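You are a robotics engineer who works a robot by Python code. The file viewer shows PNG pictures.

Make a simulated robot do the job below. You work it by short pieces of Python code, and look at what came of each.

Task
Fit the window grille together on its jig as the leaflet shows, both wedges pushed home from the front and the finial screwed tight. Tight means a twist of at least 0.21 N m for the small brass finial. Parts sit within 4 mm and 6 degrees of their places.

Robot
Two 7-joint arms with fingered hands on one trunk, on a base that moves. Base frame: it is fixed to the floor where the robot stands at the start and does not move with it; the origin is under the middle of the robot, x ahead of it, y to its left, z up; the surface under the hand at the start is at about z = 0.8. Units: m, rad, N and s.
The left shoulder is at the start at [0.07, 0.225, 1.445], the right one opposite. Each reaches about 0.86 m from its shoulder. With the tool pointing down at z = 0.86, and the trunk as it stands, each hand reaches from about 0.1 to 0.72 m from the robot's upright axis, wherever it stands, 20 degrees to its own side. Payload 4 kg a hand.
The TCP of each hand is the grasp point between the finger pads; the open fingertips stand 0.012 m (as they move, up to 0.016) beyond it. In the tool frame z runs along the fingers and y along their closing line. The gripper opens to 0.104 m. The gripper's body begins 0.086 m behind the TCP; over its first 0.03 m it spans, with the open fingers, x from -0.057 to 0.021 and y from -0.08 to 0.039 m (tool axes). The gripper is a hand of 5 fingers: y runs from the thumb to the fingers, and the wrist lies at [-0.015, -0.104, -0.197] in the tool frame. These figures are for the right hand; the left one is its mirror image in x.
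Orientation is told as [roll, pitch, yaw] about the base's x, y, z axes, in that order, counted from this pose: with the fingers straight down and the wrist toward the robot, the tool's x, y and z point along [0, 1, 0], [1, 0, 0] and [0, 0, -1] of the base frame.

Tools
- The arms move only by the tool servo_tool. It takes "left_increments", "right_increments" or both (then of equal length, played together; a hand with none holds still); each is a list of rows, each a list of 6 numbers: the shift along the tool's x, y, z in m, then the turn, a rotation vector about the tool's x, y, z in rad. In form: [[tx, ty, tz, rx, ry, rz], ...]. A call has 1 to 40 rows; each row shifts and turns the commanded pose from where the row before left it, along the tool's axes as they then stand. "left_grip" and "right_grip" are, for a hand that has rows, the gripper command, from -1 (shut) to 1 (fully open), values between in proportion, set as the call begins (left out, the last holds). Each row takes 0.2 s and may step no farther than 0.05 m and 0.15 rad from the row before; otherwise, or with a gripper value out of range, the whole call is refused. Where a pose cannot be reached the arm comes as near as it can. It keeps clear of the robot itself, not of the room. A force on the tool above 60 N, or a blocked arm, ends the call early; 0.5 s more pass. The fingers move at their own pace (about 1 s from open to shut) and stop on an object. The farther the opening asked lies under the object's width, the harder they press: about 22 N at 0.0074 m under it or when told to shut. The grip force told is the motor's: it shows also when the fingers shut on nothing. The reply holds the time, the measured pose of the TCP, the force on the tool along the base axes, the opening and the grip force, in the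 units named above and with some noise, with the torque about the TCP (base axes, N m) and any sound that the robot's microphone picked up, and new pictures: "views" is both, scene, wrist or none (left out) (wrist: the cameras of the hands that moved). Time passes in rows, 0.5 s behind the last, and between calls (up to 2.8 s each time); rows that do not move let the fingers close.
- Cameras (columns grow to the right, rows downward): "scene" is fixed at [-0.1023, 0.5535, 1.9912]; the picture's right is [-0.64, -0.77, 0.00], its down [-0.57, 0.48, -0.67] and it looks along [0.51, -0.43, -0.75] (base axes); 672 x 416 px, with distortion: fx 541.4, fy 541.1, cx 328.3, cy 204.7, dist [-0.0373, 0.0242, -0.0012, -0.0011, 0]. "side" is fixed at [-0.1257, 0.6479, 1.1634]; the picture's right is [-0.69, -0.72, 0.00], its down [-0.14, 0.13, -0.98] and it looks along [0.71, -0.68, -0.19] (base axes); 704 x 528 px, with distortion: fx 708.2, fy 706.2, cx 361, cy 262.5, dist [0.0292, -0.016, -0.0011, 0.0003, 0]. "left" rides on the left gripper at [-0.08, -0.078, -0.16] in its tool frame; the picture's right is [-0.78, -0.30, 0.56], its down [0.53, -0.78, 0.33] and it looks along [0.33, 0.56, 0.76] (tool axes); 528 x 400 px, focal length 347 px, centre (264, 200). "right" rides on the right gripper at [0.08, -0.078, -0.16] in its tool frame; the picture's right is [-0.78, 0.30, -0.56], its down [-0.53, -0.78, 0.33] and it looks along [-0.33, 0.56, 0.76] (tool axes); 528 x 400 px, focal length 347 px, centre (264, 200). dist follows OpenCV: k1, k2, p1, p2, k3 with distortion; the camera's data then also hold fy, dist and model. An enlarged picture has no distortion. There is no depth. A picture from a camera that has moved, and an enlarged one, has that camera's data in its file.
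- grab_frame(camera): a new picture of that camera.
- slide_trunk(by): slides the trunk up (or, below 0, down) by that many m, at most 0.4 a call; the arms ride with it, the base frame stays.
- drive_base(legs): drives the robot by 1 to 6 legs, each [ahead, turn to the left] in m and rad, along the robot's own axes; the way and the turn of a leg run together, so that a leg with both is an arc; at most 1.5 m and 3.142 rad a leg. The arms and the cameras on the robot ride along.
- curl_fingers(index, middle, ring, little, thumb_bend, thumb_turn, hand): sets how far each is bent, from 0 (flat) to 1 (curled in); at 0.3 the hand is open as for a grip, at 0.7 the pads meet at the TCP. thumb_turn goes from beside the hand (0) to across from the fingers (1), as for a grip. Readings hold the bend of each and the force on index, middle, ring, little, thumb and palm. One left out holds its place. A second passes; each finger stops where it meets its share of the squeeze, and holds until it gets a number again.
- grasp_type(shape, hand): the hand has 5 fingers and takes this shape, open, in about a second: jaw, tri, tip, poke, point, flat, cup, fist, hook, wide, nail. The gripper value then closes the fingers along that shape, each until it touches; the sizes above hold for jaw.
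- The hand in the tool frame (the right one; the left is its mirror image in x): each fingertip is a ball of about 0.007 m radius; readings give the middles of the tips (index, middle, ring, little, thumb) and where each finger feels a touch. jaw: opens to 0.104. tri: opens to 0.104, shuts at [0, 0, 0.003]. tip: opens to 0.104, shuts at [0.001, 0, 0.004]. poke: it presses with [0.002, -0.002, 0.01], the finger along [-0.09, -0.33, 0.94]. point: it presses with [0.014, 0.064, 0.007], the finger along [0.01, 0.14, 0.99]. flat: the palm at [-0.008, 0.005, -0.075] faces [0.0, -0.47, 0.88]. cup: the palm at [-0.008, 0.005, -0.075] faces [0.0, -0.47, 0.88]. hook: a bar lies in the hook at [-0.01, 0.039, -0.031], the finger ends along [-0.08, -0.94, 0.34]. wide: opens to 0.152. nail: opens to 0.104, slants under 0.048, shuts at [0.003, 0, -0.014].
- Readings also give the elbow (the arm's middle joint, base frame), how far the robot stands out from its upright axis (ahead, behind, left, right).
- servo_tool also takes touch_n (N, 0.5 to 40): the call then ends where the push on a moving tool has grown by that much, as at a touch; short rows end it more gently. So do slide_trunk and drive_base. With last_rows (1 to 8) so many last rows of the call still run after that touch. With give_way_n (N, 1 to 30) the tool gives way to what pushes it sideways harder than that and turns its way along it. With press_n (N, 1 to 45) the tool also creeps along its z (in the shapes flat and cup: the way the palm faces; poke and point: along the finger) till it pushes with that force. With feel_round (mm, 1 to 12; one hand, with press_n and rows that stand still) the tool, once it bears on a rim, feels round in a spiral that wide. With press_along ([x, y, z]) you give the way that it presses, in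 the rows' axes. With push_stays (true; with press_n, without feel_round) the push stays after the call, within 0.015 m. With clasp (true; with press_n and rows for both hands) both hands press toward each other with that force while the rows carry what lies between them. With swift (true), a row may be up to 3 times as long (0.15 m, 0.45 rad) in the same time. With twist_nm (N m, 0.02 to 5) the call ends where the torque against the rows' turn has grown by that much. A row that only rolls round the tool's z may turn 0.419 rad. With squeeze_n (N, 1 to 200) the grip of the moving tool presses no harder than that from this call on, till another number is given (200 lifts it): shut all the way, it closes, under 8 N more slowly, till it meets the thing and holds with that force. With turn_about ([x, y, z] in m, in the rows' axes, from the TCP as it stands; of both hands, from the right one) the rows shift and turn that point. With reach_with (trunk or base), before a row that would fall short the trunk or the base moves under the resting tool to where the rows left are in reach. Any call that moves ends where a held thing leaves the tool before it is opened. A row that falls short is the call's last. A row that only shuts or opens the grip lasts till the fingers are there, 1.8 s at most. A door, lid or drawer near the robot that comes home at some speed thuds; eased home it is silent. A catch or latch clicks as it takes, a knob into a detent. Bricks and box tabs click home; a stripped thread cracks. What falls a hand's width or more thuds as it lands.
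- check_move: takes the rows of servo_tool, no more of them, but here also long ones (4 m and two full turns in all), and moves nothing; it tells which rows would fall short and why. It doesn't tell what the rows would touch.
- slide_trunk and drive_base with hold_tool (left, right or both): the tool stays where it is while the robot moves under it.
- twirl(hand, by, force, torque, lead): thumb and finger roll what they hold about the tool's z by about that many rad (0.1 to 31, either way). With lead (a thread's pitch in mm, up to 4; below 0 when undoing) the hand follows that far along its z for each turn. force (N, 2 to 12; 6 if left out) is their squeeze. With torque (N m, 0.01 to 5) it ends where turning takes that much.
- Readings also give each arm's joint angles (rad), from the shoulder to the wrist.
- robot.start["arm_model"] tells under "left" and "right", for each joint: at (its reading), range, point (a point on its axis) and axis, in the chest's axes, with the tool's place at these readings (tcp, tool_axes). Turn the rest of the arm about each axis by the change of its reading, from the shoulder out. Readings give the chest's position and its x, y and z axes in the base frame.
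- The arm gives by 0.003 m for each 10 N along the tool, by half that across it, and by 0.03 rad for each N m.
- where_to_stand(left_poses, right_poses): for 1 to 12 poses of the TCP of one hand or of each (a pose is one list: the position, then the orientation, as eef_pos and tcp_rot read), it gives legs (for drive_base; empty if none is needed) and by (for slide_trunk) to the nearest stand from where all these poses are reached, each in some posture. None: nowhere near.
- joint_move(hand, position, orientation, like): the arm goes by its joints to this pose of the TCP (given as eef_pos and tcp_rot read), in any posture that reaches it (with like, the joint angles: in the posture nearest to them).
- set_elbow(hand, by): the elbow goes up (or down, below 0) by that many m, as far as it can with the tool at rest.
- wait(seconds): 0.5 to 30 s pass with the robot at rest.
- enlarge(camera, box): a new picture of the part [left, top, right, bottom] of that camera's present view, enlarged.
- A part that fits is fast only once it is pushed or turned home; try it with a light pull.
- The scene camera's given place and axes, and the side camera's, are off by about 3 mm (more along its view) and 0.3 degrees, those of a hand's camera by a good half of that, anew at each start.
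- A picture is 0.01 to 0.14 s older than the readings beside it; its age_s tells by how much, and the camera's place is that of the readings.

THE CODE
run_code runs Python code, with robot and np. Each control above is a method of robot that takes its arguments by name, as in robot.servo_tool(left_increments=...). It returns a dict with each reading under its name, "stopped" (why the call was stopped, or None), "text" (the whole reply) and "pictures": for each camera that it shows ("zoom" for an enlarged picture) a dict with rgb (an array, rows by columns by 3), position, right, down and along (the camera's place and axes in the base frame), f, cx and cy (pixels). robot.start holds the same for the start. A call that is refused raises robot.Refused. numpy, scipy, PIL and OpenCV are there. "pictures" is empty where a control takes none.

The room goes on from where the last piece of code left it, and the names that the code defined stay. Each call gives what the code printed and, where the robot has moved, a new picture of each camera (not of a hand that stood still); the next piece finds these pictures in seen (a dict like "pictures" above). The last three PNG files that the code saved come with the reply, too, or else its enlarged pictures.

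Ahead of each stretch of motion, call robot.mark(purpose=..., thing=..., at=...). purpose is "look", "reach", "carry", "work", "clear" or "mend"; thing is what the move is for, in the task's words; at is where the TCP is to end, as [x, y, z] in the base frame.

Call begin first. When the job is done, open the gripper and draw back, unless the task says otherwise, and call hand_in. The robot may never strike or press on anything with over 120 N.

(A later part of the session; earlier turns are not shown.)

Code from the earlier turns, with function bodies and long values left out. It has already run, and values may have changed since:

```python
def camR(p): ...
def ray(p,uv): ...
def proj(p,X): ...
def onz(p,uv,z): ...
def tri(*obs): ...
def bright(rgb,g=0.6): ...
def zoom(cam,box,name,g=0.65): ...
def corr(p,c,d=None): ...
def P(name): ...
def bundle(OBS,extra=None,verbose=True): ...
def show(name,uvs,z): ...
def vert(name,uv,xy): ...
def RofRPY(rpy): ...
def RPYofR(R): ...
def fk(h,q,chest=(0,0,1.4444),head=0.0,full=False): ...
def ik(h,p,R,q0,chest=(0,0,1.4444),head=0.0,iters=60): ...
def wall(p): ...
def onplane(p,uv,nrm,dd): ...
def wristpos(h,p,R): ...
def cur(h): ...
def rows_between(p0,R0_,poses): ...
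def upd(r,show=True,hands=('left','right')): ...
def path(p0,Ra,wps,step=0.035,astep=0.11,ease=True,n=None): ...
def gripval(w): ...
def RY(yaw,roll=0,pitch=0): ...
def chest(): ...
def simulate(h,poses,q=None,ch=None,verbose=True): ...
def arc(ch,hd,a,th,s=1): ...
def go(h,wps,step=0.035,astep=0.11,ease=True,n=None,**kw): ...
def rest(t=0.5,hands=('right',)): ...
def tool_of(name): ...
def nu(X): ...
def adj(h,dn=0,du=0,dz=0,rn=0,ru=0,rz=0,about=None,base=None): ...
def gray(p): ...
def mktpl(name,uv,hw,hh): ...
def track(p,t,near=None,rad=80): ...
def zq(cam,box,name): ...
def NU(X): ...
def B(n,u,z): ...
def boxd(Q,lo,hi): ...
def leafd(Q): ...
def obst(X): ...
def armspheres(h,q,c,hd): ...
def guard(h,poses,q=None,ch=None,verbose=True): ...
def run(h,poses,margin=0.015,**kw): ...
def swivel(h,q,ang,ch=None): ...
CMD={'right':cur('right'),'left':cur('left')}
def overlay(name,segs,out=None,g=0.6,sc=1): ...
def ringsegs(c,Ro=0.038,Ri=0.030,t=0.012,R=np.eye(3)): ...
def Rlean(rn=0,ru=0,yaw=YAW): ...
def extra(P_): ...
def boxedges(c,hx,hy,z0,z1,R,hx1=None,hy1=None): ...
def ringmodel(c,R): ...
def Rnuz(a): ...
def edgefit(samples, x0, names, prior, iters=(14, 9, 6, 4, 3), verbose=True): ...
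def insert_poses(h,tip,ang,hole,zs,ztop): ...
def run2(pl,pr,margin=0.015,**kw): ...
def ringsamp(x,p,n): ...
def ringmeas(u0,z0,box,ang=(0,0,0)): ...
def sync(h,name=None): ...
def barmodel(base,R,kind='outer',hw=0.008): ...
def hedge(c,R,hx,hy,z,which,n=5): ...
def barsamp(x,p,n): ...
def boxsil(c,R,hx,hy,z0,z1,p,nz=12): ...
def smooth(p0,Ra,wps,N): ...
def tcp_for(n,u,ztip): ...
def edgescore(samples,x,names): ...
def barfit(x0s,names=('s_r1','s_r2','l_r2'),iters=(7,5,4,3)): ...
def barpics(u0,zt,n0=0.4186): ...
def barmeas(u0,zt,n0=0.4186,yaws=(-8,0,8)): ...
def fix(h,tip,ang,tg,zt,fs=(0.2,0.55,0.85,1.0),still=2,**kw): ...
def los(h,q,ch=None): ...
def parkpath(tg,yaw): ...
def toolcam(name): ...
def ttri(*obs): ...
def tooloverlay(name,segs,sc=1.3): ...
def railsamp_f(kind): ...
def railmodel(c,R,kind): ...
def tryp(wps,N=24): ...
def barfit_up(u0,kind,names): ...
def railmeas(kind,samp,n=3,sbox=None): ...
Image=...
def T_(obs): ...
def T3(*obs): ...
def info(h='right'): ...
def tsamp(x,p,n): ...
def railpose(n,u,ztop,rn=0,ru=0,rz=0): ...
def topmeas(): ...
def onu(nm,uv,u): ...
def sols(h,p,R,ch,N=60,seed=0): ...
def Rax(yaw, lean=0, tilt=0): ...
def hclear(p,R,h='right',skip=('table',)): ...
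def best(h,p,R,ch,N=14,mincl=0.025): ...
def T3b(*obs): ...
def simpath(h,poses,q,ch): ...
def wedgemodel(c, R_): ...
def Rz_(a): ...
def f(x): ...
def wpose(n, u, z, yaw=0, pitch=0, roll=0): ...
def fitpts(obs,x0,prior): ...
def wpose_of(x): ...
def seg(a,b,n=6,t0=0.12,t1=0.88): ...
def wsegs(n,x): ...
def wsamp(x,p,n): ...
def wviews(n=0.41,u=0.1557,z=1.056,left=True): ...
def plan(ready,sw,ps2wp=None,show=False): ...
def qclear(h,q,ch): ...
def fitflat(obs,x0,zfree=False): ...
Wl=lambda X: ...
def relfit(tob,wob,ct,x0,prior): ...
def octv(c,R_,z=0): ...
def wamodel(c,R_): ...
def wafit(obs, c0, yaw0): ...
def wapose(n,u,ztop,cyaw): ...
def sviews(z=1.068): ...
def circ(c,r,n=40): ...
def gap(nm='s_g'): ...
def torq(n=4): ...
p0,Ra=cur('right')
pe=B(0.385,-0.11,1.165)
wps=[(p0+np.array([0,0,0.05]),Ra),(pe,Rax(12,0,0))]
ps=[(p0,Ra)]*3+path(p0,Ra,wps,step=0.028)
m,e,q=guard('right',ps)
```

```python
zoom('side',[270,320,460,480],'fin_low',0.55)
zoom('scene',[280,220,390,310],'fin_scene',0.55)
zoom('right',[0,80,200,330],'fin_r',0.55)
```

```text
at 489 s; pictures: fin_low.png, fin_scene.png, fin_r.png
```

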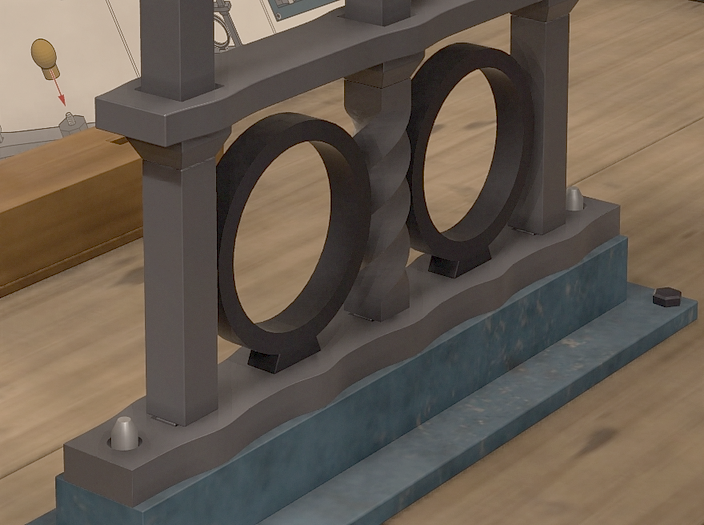

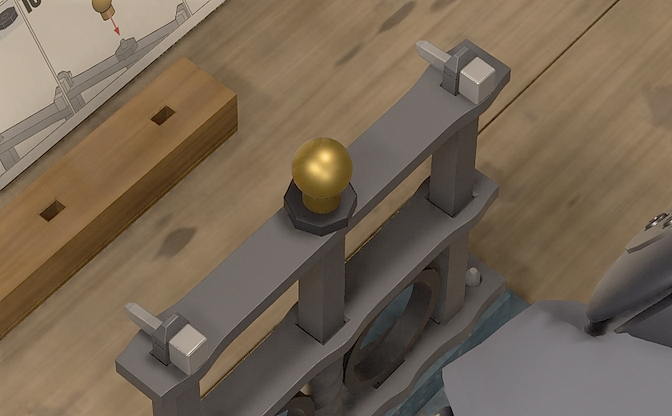

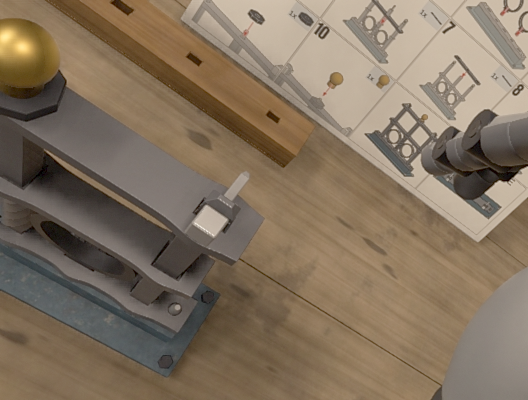

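```python
zoom('scene',[285,160,355,225],'leaf_fin',0.8)
zoom('right',[215,125,315,215],'leaf_fin2',0.8)
r=robot.grab_frame(camera='left'); Image.fromarray(bright(r['pictures']['left']['rgb'],0.65)).save('fin_left.png')
```

```text
at 492 s; pictures: leaf_fin.png, leaf_fin2.png, fin_left.png
```

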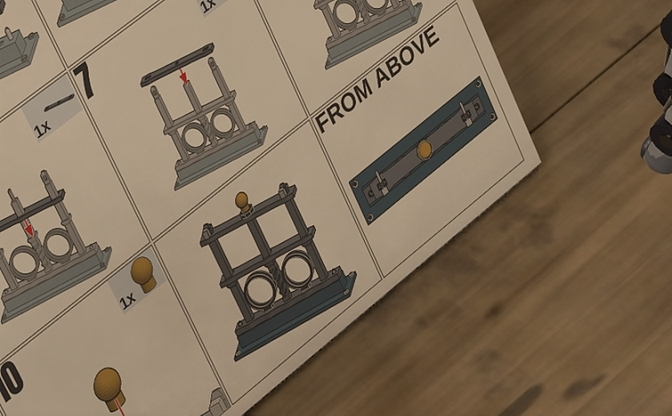

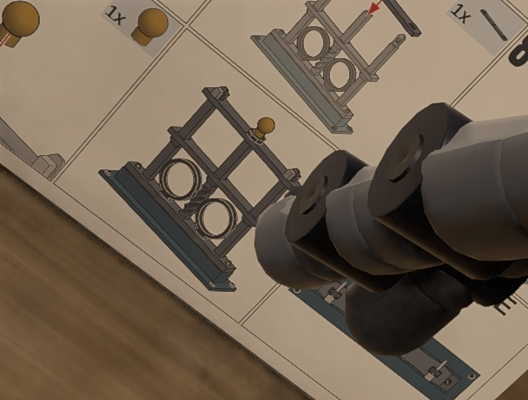

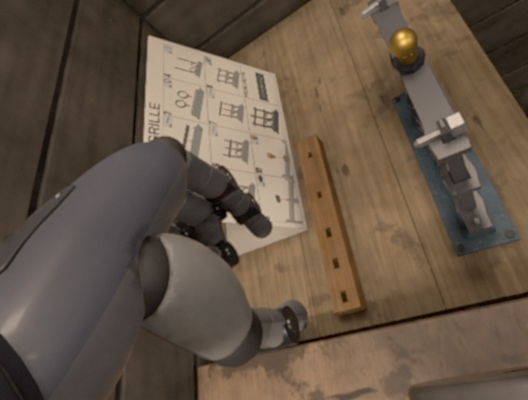

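Request:
hand_in()

```text
Handed in.
```

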